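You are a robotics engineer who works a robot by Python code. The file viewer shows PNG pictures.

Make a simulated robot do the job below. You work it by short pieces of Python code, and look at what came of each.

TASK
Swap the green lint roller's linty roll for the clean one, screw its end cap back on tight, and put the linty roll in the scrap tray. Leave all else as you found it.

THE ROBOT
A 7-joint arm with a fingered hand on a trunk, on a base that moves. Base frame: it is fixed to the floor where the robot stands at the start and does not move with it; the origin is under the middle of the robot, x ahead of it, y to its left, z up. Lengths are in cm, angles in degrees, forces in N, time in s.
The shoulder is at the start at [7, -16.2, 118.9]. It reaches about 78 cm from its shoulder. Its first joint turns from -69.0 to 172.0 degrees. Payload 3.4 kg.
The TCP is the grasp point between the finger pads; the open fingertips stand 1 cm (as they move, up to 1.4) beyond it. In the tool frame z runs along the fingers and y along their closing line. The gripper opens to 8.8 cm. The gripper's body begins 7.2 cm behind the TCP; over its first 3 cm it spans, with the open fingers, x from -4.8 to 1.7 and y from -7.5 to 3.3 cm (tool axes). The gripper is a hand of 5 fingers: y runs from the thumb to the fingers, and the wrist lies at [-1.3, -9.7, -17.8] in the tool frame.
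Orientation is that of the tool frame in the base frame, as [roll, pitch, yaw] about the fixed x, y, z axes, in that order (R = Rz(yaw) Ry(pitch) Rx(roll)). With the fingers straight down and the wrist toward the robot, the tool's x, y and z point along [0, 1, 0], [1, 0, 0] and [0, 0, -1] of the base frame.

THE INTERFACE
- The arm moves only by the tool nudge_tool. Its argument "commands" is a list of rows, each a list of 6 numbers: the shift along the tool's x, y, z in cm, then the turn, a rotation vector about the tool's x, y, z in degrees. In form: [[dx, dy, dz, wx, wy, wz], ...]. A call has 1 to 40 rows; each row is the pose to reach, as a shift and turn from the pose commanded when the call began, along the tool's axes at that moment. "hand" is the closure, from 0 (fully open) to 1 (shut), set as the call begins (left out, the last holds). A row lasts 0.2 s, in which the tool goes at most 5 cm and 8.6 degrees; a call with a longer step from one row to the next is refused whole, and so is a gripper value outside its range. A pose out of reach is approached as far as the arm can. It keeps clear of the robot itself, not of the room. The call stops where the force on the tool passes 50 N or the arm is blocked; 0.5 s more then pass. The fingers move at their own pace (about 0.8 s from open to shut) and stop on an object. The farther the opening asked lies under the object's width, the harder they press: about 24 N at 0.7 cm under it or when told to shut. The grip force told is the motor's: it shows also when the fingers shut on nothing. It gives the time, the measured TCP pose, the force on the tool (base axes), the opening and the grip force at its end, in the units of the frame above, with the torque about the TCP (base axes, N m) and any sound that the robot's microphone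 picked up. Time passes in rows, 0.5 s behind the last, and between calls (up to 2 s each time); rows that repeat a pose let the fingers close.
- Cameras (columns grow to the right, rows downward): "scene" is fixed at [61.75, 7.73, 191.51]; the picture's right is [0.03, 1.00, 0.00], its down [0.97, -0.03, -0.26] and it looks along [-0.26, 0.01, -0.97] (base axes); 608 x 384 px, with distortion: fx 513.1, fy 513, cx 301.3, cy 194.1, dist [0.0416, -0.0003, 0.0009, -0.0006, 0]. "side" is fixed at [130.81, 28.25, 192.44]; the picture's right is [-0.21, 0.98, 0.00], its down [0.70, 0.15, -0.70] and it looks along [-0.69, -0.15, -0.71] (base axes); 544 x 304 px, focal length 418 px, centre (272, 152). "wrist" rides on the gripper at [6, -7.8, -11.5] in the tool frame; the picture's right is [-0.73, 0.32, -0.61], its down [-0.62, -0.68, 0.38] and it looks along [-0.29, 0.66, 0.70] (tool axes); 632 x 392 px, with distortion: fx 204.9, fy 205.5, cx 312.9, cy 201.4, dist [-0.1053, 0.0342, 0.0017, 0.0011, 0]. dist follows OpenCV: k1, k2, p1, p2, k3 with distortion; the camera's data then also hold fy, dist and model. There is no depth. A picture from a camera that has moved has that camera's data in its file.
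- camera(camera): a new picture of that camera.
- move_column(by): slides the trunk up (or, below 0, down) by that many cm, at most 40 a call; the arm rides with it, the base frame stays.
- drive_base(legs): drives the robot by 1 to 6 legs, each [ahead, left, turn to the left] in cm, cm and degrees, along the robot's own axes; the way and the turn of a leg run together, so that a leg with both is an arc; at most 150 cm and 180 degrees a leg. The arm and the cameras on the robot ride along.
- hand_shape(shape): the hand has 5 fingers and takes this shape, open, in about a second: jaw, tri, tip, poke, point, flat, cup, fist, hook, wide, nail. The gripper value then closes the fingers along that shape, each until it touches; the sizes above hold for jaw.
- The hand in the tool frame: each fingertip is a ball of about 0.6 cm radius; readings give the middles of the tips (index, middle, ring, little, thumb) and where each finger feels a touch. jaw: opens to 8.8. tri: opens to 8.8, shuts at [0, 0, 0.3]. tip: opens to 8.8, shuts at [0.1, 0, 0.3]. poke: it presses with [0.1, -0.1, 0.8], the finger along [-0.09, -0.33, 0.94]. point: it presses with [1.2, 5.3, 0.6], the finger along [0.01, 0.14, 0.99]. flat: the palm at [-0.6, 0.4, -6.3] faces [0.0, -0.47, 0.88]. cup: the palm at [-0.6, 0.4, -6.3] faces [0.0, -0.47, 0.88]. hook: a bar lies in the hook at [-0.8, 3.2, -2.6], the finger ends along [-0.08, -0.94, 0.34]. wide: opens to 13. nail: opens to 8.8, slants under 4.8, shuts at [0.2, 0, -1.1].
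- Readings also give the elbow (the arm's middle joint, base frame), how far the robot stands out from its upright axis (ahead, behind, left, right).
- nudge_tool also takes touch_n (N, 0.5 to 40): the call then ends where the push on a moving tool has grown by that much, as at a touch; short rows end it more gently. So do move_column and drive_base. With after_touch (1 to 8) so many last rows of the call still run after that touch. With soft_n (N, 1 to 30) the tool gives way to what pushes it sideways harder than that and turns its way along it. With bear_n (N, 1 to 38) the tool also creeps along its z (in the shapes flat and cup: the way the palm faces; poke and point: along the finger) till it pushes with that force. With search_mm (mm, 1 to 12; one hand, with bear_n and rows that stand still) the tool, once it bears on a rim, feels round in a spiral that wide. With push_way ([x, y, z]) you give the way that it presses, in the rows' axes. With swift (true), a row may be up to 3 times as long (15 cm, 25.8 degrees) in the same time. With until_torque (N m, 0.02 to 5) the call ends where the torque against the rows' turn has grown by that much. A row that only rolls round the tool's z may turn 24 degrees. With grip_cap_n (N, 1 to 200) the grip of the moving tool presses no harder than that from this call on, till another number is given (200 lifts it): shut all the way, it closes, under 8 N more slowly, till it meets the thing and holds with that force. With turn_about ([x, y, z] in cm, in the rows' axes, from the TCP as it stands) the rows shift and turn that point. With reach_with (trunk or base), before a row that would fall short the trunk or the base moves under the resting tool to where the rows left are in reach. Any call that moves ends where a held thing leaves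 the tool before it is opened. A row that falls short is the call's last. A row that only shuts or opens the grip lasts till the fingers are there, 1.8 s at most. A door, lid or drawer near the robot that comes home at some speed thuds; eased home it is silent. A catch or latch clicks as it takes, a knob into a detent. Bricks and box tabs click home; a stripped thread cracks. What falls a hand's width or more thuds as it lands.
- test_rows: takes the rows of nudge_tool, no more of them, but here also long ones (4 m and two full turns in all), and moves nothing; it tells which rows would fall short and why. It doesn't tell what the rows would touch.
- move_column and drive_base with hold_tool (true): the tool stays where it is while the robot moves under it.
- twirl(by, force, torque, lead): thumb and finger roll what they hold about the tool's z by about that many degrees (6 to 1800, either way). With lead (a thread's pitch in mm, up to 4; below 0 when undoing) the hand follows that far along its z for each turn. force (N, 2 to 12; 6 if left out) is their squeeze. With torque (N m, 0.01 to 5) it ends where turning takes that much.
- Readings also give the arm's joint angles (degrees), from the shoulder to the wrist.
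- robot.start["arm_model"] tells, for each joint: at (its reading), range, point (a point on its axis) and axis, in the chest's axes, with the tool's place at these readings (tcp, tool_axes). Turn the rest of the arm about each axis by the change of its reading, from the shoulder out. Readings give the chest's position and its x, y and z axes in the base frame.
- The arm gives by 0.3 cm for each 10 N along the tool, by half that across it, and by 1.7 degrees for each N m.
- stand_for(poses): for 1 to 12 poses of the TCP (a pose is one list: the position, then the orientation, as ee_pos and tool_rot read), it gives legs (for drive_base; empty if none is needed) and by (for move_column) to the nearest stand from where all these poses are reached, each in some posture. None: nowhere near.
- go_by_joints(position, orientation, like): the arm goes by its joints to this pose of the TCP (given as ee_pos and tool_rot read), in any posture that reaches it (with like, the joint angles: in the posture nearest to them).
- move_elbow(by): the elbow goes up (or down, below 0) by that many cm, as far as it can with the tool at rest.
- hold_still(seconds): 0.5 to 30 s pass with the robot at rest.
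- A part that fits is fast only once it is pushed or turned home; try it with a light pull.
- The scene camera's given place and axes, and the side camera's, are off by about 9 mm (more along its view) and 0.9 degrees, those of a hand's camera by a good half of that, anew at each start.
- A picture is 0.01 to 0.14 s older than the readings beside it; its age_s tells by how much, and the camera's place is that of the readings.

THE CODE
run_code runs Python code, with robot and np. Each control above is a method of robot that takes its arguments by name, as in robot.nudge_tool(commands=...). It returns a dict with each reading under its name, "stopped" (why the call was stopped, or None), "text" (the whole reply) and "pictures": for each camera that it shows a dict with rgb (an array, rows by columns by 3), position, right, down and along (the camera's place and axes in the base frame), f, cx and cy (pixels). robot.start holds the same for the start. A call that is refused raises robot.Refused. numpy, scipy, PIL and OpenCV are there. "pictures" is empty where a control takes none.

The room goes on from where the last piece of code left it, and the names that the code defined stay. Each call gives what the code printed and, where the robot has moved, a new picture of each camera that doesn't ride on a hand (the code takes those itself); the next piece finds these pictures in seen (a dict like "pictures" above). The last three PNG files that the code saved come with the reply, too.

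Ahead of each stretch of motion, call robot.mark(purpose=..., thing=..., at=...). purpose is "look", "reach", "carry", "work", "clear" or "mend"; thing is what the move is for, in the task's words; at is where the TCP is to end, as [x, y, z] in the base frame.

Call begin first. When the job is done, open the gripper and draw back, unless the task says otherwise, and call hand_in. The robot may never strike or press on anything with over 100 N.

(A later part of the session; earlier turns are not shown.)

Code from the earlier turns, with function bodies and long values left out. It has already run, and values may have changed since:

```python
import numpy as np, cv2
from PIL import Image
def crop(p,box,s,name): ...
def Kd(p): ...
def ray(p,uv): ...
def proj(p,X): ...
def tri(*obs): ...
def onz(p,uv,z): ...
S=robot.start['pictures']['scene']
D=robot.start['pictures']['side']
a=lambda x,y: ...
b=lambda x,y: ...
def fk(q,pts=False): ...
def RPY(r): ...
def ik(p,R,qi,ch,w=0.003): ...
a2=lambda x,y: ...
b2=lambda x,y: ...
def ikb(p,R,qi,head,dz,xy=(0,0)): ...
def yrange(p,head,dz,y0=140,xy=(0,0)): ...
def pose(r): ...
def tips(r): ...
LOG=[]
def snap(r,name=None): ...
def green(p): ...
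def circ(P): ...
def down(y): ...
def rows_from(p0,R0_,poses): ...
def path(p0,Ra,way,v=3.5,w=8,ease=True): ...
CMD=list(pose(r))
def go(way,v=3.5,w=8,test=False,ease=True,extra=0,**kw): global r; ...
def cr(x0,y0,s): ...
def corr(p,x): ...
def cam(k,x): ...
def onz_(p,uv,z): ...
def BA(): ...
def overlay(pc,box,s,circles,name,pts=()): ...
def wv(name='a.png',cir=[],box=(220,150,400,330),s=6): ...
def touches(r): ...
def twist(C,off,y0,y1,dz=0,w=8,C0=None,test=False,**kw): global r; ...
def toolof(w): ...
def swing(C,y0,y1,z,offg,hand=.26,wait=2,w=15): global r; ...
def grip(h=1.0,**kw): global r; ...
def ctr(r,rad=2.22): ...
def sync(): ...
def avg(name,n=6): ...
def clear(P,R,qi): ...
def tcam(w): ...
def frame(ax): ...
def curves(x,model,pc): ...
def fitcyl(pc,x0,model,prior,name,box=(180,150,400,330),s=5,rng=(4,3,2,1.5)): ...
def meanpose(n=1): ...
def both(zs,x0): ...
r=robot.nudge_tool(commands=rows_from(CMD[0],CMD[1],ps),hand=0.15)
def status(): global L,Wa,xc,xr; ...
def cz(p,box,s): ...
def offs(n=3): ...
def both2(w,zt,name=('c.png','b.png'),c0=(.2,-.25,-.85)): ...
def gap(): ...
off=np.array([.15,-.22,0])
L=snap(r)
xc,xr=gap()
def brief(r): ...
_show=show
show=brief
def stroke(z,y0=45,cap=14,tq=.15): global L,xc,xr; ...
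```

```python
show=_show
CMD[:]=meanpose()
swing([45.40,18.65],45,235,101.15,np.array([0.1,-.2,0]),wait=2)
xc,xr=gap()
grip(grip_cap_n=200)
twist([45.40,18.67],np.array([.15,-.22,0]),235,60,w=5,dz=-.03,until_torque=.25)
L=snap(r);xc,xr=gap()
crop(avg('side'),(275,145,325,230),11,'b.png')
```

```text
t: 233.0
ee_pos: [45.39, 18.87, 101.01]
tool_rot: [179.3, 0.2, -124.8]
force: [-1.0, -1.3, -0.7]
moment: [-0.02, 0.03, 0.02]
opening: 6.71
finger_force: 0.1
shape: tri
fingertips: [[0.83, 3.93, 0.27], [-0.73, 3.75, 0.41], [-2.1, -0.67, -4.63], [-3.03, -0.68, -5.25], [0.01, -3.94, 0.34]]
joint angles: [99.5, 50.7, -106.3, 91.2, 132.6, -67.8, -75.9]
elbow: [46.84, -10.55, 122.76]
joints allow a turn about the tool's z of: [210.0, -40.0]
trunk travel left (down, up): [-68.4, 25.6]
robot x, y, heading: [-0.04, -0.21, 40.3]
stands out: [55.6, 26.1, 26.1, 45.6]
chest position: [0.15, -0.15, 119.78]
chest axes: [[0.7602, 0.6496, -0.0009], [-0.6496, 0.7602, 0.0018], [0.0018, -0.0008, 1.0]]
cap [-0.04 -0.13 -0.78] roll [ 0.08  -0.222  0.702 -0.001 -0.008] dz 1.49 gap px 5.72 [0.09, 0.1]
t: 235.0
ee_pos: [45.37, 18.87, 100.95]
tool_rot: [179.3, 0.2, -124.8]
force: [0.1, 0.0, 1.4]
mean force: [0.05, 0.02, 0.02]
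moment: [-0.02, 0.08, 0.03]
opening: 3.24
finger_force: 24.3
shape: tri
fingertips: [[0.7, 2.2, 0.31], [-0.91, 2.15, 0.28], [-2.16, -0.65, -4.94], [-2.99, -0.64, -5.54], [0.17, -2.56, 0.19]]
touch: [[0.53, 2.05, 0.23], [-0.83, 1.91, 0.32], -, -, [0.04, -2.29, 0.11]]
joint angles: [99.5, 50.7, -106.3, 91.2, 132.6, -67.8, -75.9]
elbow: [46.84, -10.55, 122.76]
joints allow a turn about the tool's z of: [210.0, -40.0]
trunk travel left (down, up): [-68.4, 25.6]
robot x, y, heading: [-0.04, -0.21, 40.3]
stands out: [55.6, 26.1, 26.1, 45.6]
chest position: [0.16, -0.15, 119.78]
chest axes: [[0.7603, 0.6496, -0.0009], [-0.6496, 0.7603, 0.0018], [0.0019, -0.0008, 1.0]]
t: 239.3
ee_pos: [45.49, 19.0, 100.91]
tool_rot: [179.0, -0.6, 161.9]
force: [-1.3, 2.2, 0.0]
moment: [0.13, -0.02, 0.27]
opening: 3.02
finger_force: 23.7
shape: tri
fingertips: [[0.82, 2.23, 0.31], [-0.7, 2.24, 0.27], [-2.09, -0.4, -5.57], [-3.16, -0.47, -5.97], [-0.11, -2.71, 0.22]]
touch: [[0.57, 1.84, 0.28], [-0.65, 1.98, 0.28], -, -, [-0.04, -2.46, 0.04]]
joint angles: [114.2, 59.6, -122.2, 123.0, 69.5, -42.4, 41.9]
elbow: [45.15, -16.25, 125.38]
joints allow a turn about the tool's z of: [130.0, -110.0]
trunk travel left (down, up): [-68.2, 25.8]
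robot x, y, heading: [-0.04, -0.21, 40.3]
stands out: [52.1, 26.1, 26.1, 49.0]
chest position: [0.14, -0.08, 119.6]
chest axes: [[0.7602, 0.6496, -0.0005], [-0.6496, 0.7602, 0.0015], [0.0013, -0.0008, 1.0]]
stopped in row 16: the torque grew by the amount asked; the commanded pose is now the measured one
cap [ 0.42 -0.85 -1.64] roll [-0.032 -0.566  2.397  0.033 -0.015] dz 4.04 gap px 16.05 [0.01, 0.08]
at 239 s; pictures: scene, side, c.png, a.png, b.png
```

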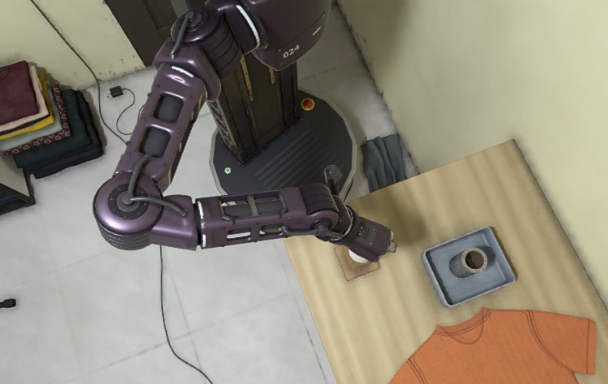

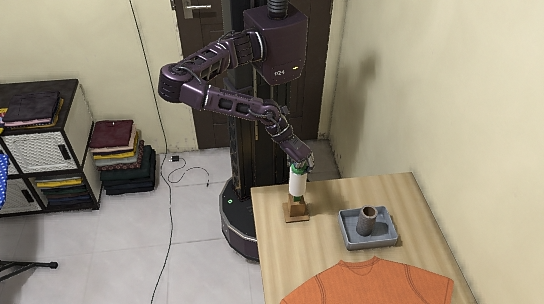

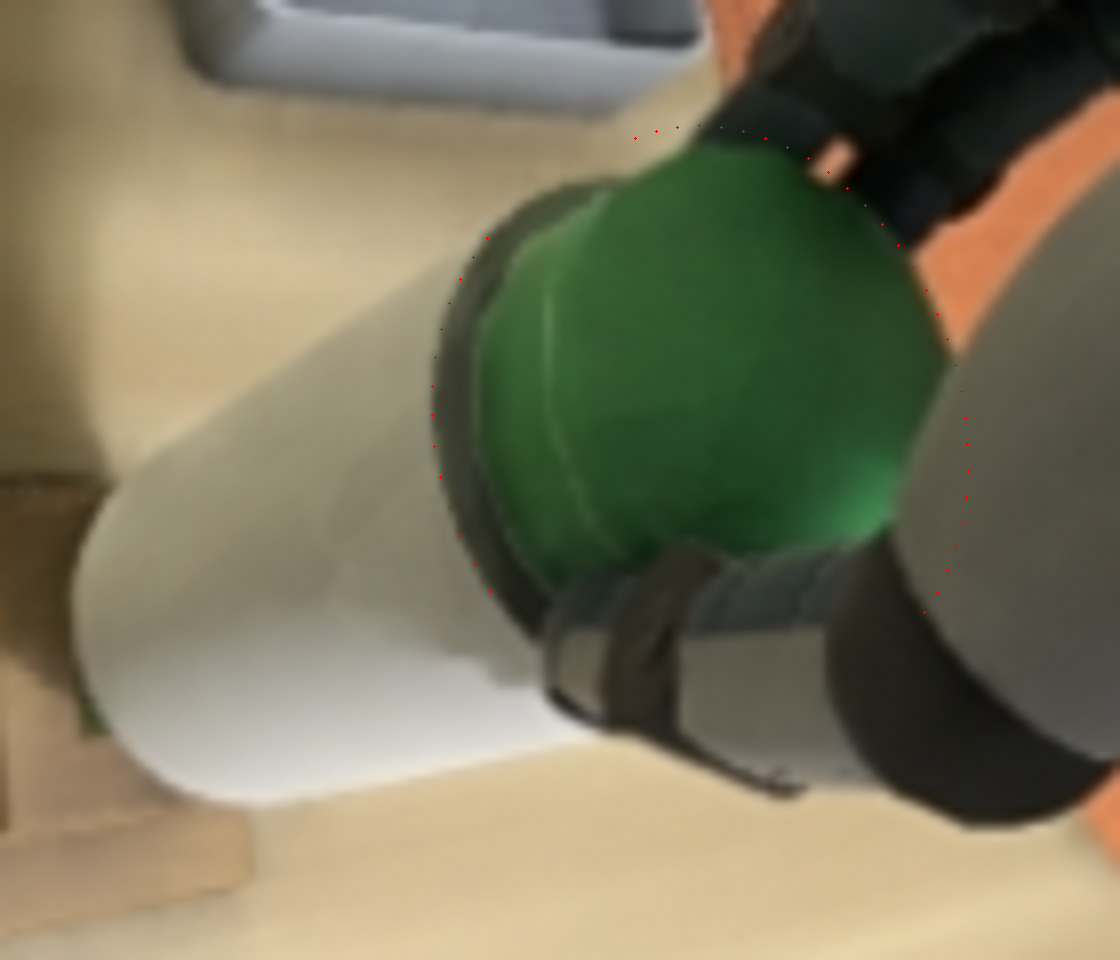

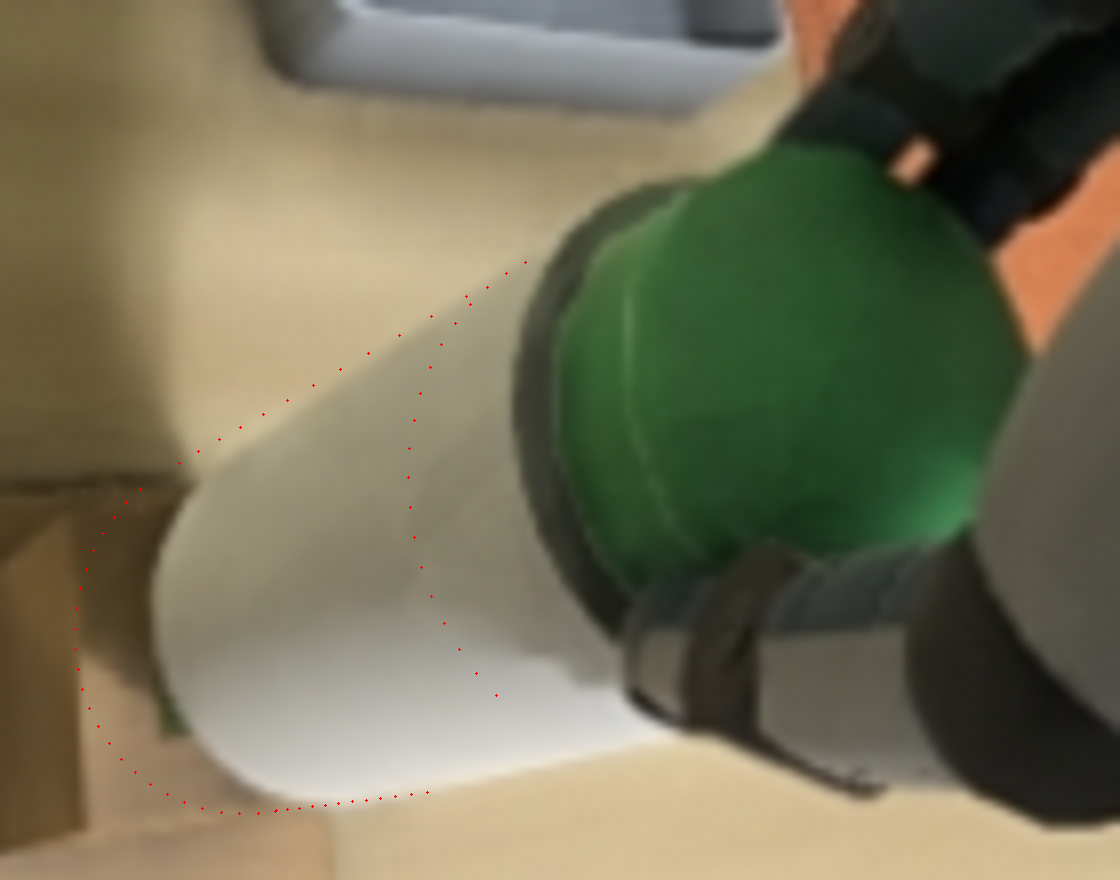

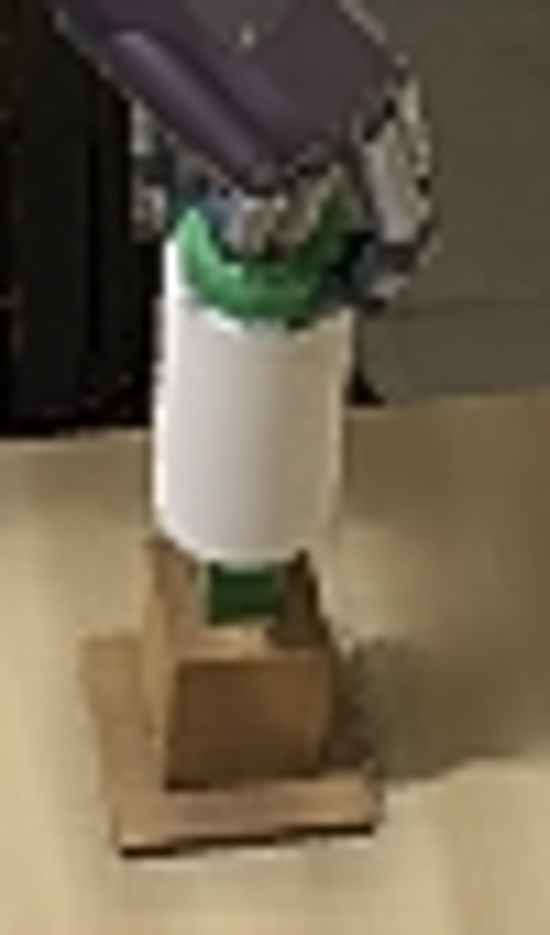

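```python
CMD[:]=meanpose()
rows=[[0,0,0,0,0,a_] for a_ in np.arange(1.5,21,1.5)]
r=robot.nudge_tool(commands=[list(map(float,x)) for x in rows],until_torque=.13,turn_about=[0,-.25,0]);show(r)
L=snap(r);wv(cir=[],box=(130,150,400,350),s=4)
```

```text
t: 241.0
ee_pos: [45.41, 19.02, 100.86]
tool_rot: [178.6, -0.6, 155.9]
force: [-1.6, 1.9, 0.7]
moment: [0.13, -0.02, 0.33]
opening: 2.95
finger_force: 24.0
shape: tri
fingertips: [[0.73, 2.13, 0.35], [-0.7, 2.24, 0.27], [-2.09, -0.4, -5.57], [-3.16, -0.47, -5.97], [-0.11, -2.71, 0.22]]
touch: [[0.64, 1.87, 0.32], [-0.71, 1.87, 0.29], -, -, [-0.09, -2.44, -0.12]]
joint angles: [113.1, 59.3, -120.7, 125.0, 63.4, -46.4, 52.4]
elbow: [45.08, -15.97, 125.21]
joints allow a turn about the tool's z of: [130.0, -120.0]
trunk travel left (down, up): [-68.2, 25.8]
robot x, y, heading: [-0.04, -0.21, 40.3]
stands out: [52.2, 26.1, 26.1, 48.7]
chest position: [0.15, -0.09, 119.6]
chest axes: [[0.7603, 0.6496, -0.0006], [-0.6496, 0.7603, 0.0015], [0.0014, -0.0008, 1.0]]
stopped in row 6: the torque grew by the amount asked; the commanded pose is now the measured one
at 241 s; pictures: scene, side, a.png
```

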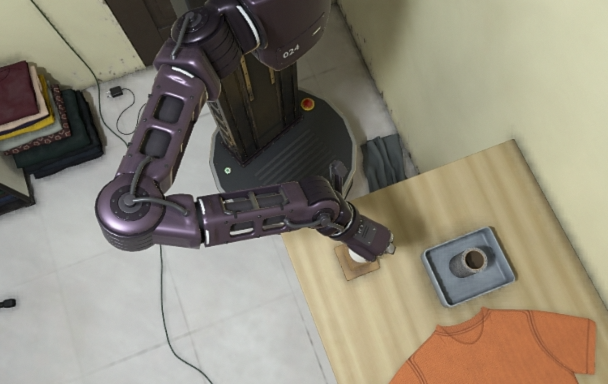

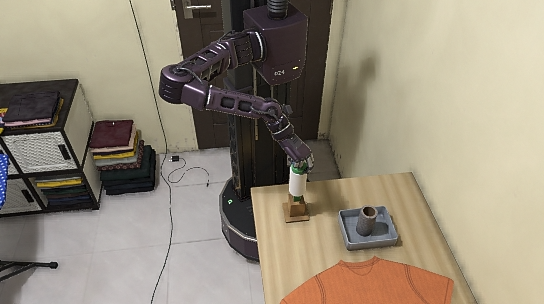

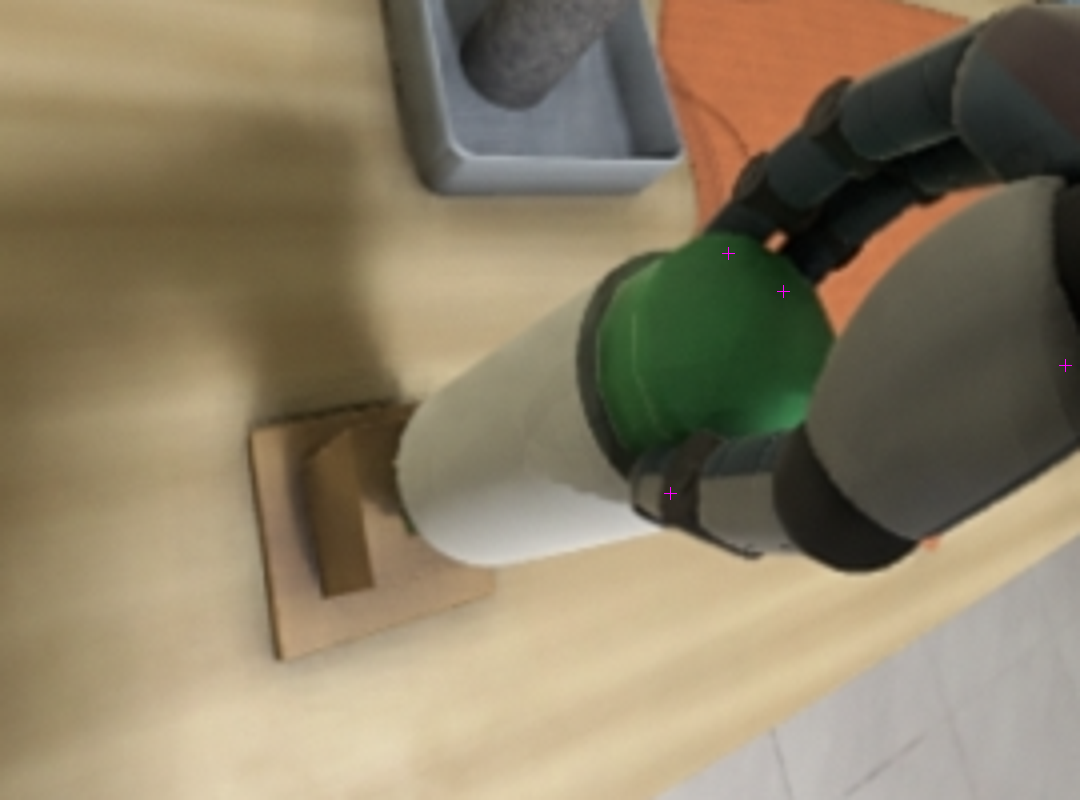

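```python
def unwrap(w,c,z,r0=1.7,r1=2.7):
    pc=tcam(w);th=np.radians(np.arange(-120,240,.3));rr=np.linspace(r0,r1,110)
    P=np.stack([c[0]+rr[:,None]*np.cos(th),c[1]+rr[:,None]*np.sin(th),z+0*rr[:,None]*th],-1).reshape(-1,3)
    U=proj(pc,P).reshape(len(rr),len(th),2).astype(np.float32)
    return np.clip(cv2.remap(w['rgb'],U[...,0],U[...,1],cv2.INTER_CUBIC)*1.8,0,255).astype(np.uint8)
Wn=avg('wrist',6)
bx=(265,195,350,275)
br=lambda a_:np.clip(a_*1.7,0,255).astype(np.uint8)
Image.fromarray(np.hstack([br(cz(LOG[-2]['w'],bx,8)),br(cz(Wn,bx,8))])).save('a.png')
Image.fromarray(np.hstack([br(cz(LOG[4]['w'],bx,8)),br(cz(LOG[5]['w'],bx,8))])).save('b.png')
bx=(288,190,308,212)
Image.fromarray(np.hstack([br(cz(p_,bx,14)) for p_ in (LOG[3]['d'],LOG[5]['d'],LOG[-2]['d'],LOG[-1]['d'])])).save('c.png')
```

```text
at 241 s; pictures: a.png, b.png, c.png
```

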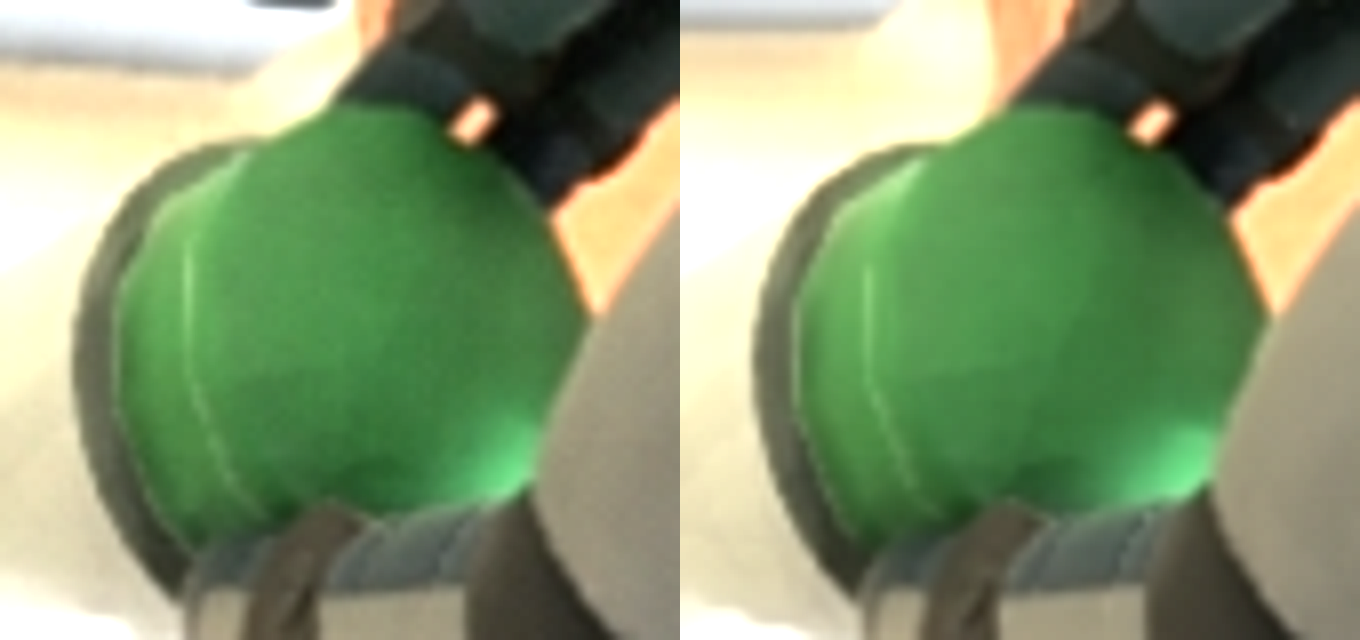

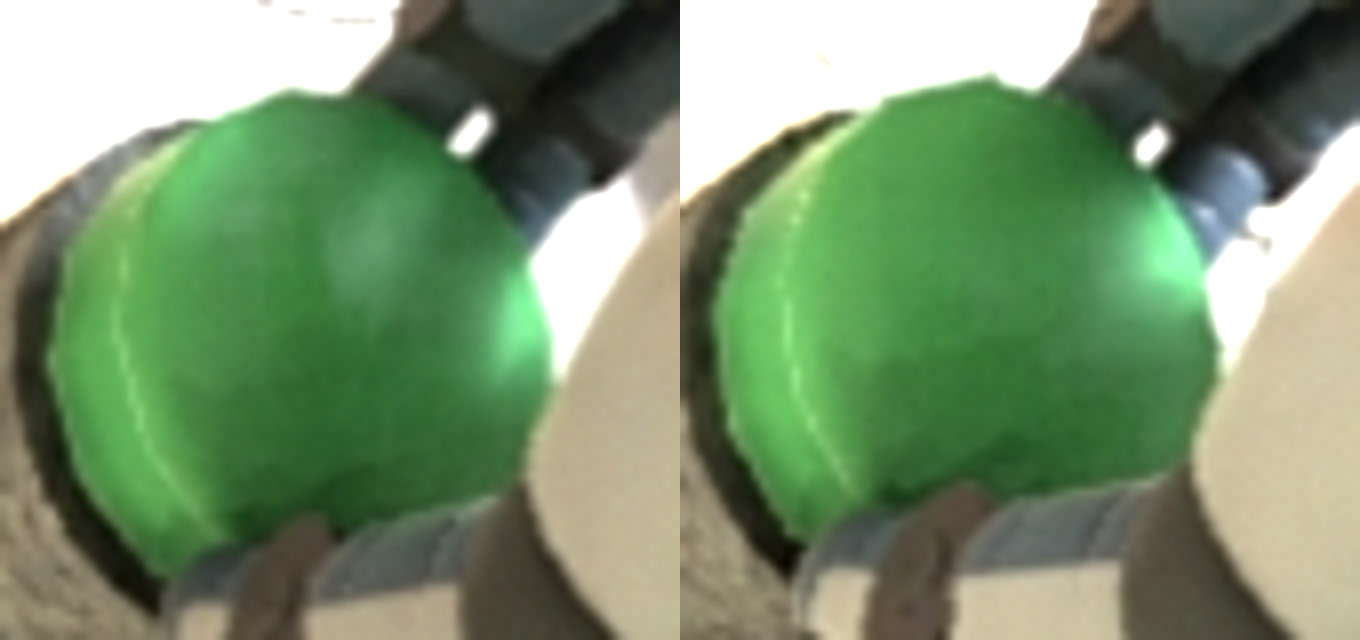

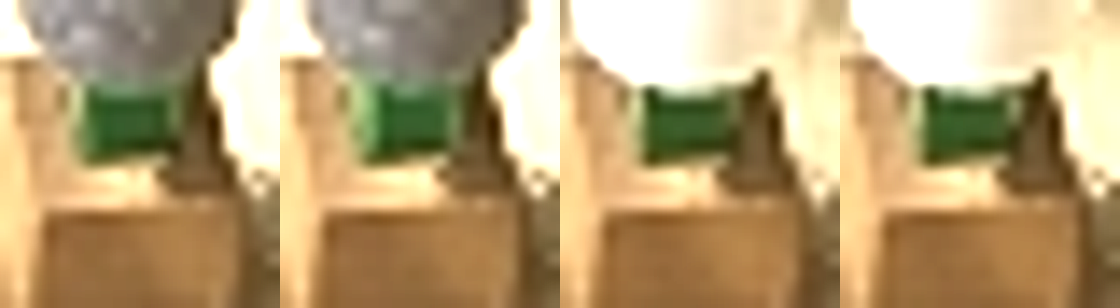

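```python
rows=[[0,0,0,0,0,a_] for a_ in np.arange(1.2,15,1.2)]
r=robot.nudge_tool(commands=[list(map(float,x)) for x in rows],until_torque=.14,turn_about=[0,-.25,0]);show(r)
L=snap(r);W2n=avg('wrist',6);bx=(265,195,350,275)
Image.fromarray(np.hstack([br(cz(Wn,bx,8)),br(cz(W2n,bx,8))])).save('a.png')
```

```text
t: 243.1
ee_pos: [45.34, 19.13, 100.87]
tool_rot: [178.5, -0.4, 151.0]
force: [-1.0, 0.4, 0.6]
moment: [0.11, -0.06, 0.42]
opening: 2.95
finger_force: 24.0
shape: tri
fingertips: [[0.73, 2.13, 0.35], [-0.7, 2.24, 0.27], [-2.09, -0.4, -5.57], [-3.16, -0.47, -5.97], [-0.03, -2.71, 0.16]]
touch: [[0.58, 1.88, 0.33], [-0.74, 1.91, 0.38], -, -, [0.0, -2.37, 0.0]]
joint angles: [112.1, 58.6, -119.5, 126.5, 59.2, -50.4, 60.5]
elbow: [45.3, -15.66, 125.1]
joints allow a turn about the tool's z of: [120.0, -120.0]
trunk travel left (down, up): [-68.2, 25.8]
robot x, y, heading: [-0.04, -0.21, 40.3]
stands out: [52.2, 26.1, 26.1, 48.4]
chest position: [0.13, -0.07, 119.6]
chest axes: [[0.7603, 0.6496, -0.0005], [-0.6496, 0.7603, 0.0013], [0.0013, -0.0007, 1.0]]
stopped in row 6: the torque grew by the amount asked; the commanded pose is now the measured one
at 243 s; pictures: scene, side, a.png
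```

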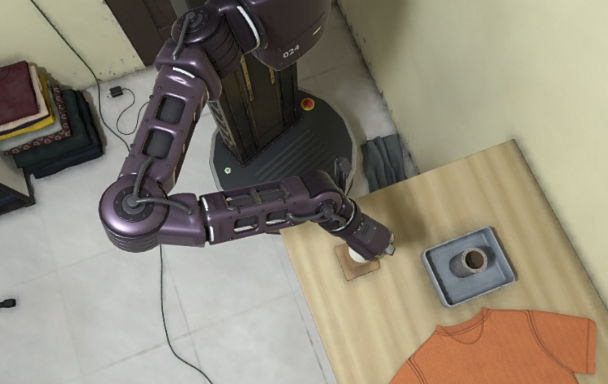

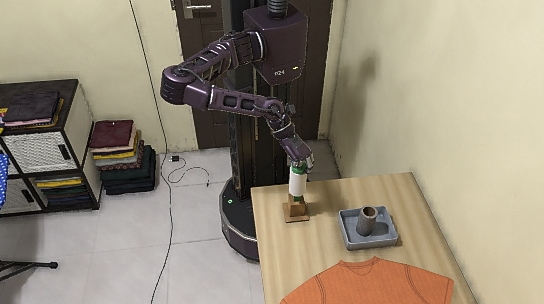

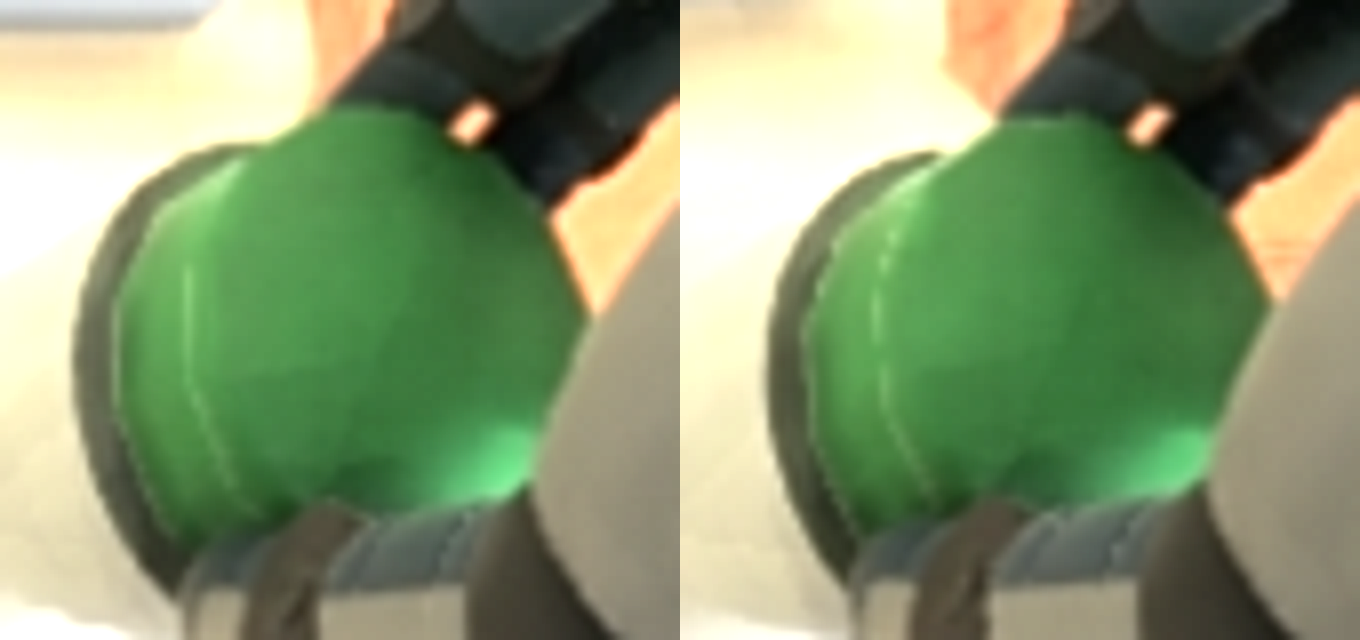

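```python
CMD[:]=meanpose()
robot.mark(purpose='clear',thing="lint roller's end cap",at=[48,2,113])
ps=[(CMD[0],CMD[1])]*3+path(CMD[0],CMD[1],[([45.4,18.9,107.5],down(150))],v=2,ease=False)
ps+=path(*ps[-1],[([46,14,112],down(146)),([49,2,114],down(135))],v=3.5)
rows=rows_from(CMD[0],CMD[1],ps);print(robot.test_rows(commands=rows)['text'])
r=robot.nudge_tool(commands=rows,hand=0.0,grip_cap_n=200);show(r);CMD[:]=ps[-1]
L=snap(r);Da=avg('side');Sa=avg('scene')
Image.fromarray(np.hstack([cz(D,(265,150,405,260),5),cz(Da,(265,150,405,260),5)])).save('a.png')
Image.fromarray(np.hstack([cz(S,(320,205,530,325),3),cz(Sa,(320,205,530,325),3)])).save('b.png')
Image.fromarray(np.hstack([cz(D,(280,155,315,225),12),cz(Da,(280,155,315,225),12)])).save('c.png')
```

```text
every row is in reach
fingertips at the last pose, as now bent (base frame): [[49.9, 4.0, 113.8], [51.0, 3.0, 113.8], [50.1, 0.2, 119.7], [50.7, -0.6, 120.1], [47.0, 0.1, 114.0]]
t: 251.3
ee_pos: [49.12, 2.11, 114.32]
tool_rot: [-179.8, -0.2, 134.2]
force: [-0.9, -0.7, -0.6]
moment: [0.04, 0.0, -0.02]
opening: 8.22
finger_force: 0.1
shape: tri
fingertips: [[0.87, 4.92, 0.26], [-0.75, 4.93, 0.31], [-2.15, -0.62, -4.63], [-3.1, -0.7, -5.18], [0.0, -5.04, 0.11]]
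joint angles: [144.4, 88.8, -117.2, 130.1, 85.9, -80.9, 38.4]
elbow: [38.11, -29.34, 122.36]
joints allow a turn about the tool's z of: [0.0, -70.0]
trunk travel left (down, up): [-68.2, 25.8]
robot x, y, heading: [-0.04, -0.21, 40.3]
stands out: [45.2, 26.1, 26.1, 53.7]
chest position: [0.21, -0.21, 120.54]
chest axes: [[0.7603, 0.6496, 0.0001], [-0.6496, 0.7602, 0.0022], [0.0014, -0.0017, 1.0]]
at 254 s; pictures: scene, side, a.png, b.png, c.png
```

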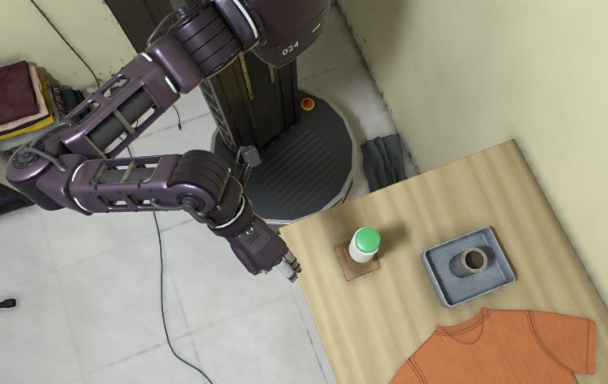

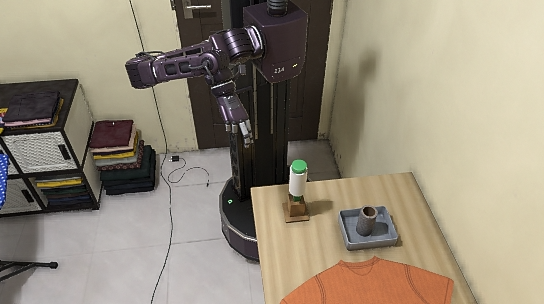

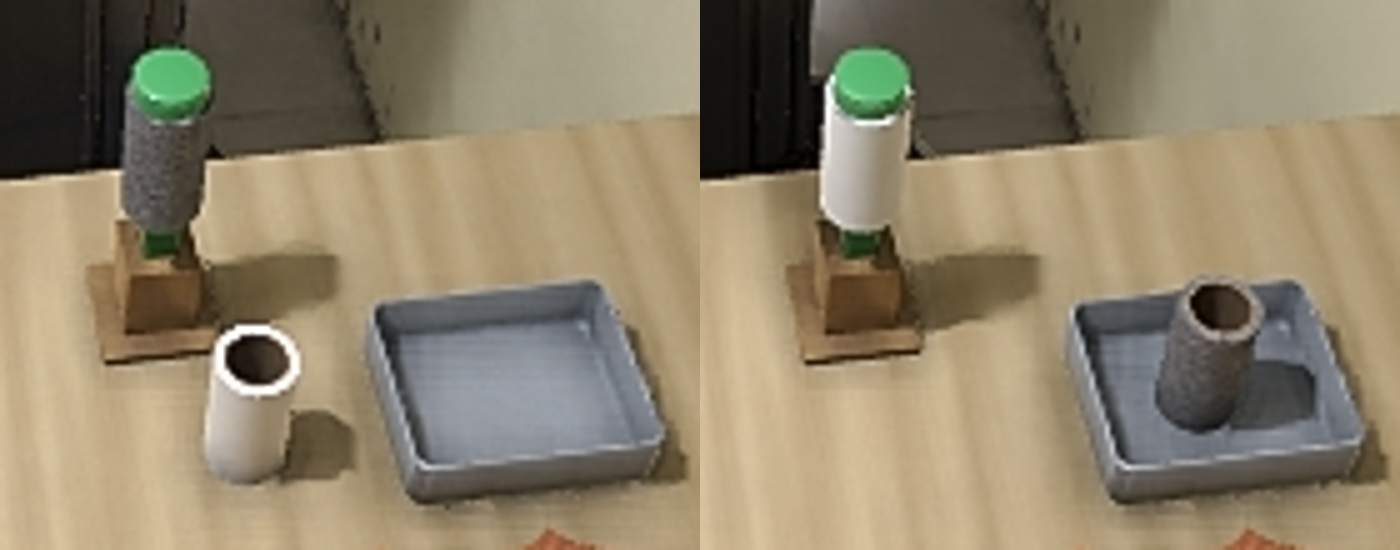

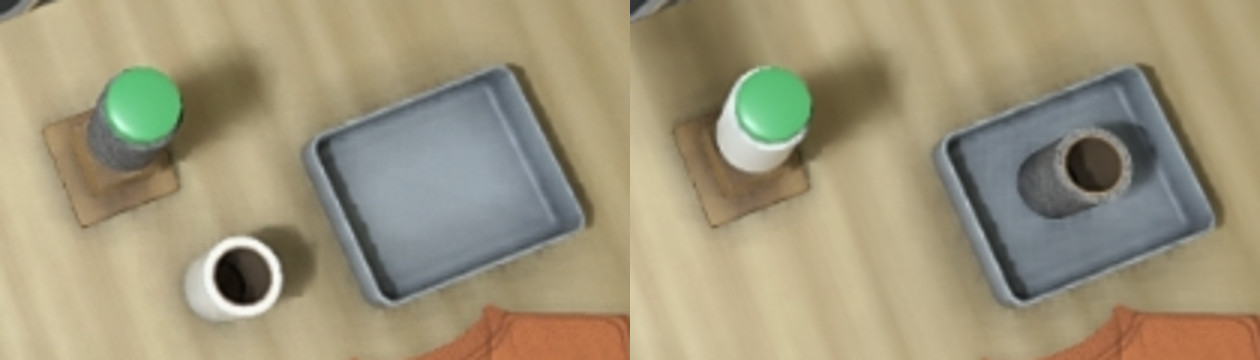

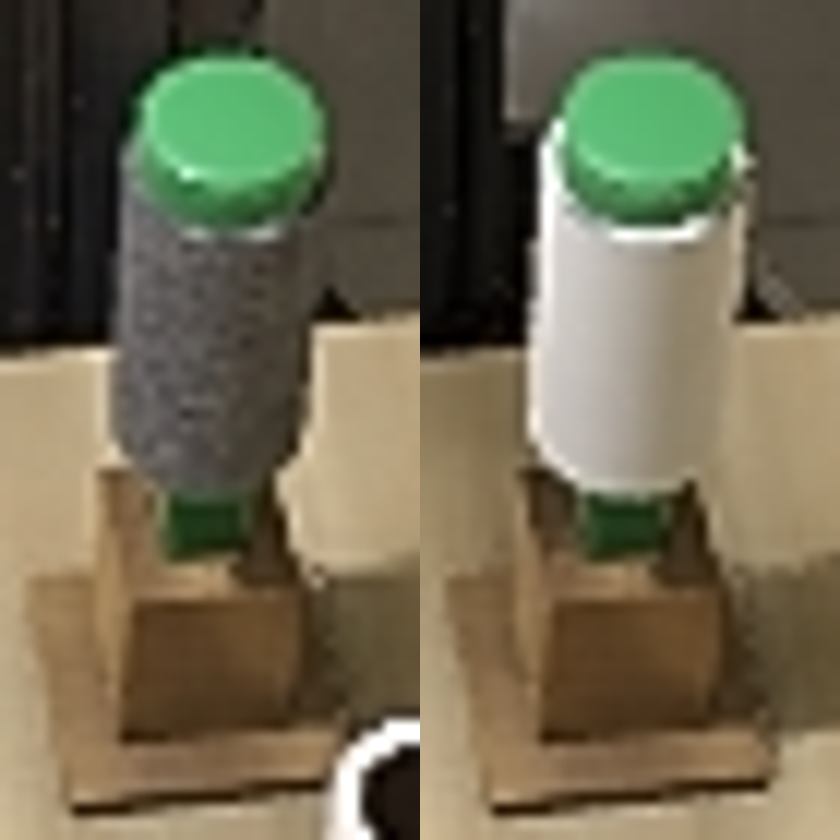

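Request:
hand_in()

```text
Handed in.
```

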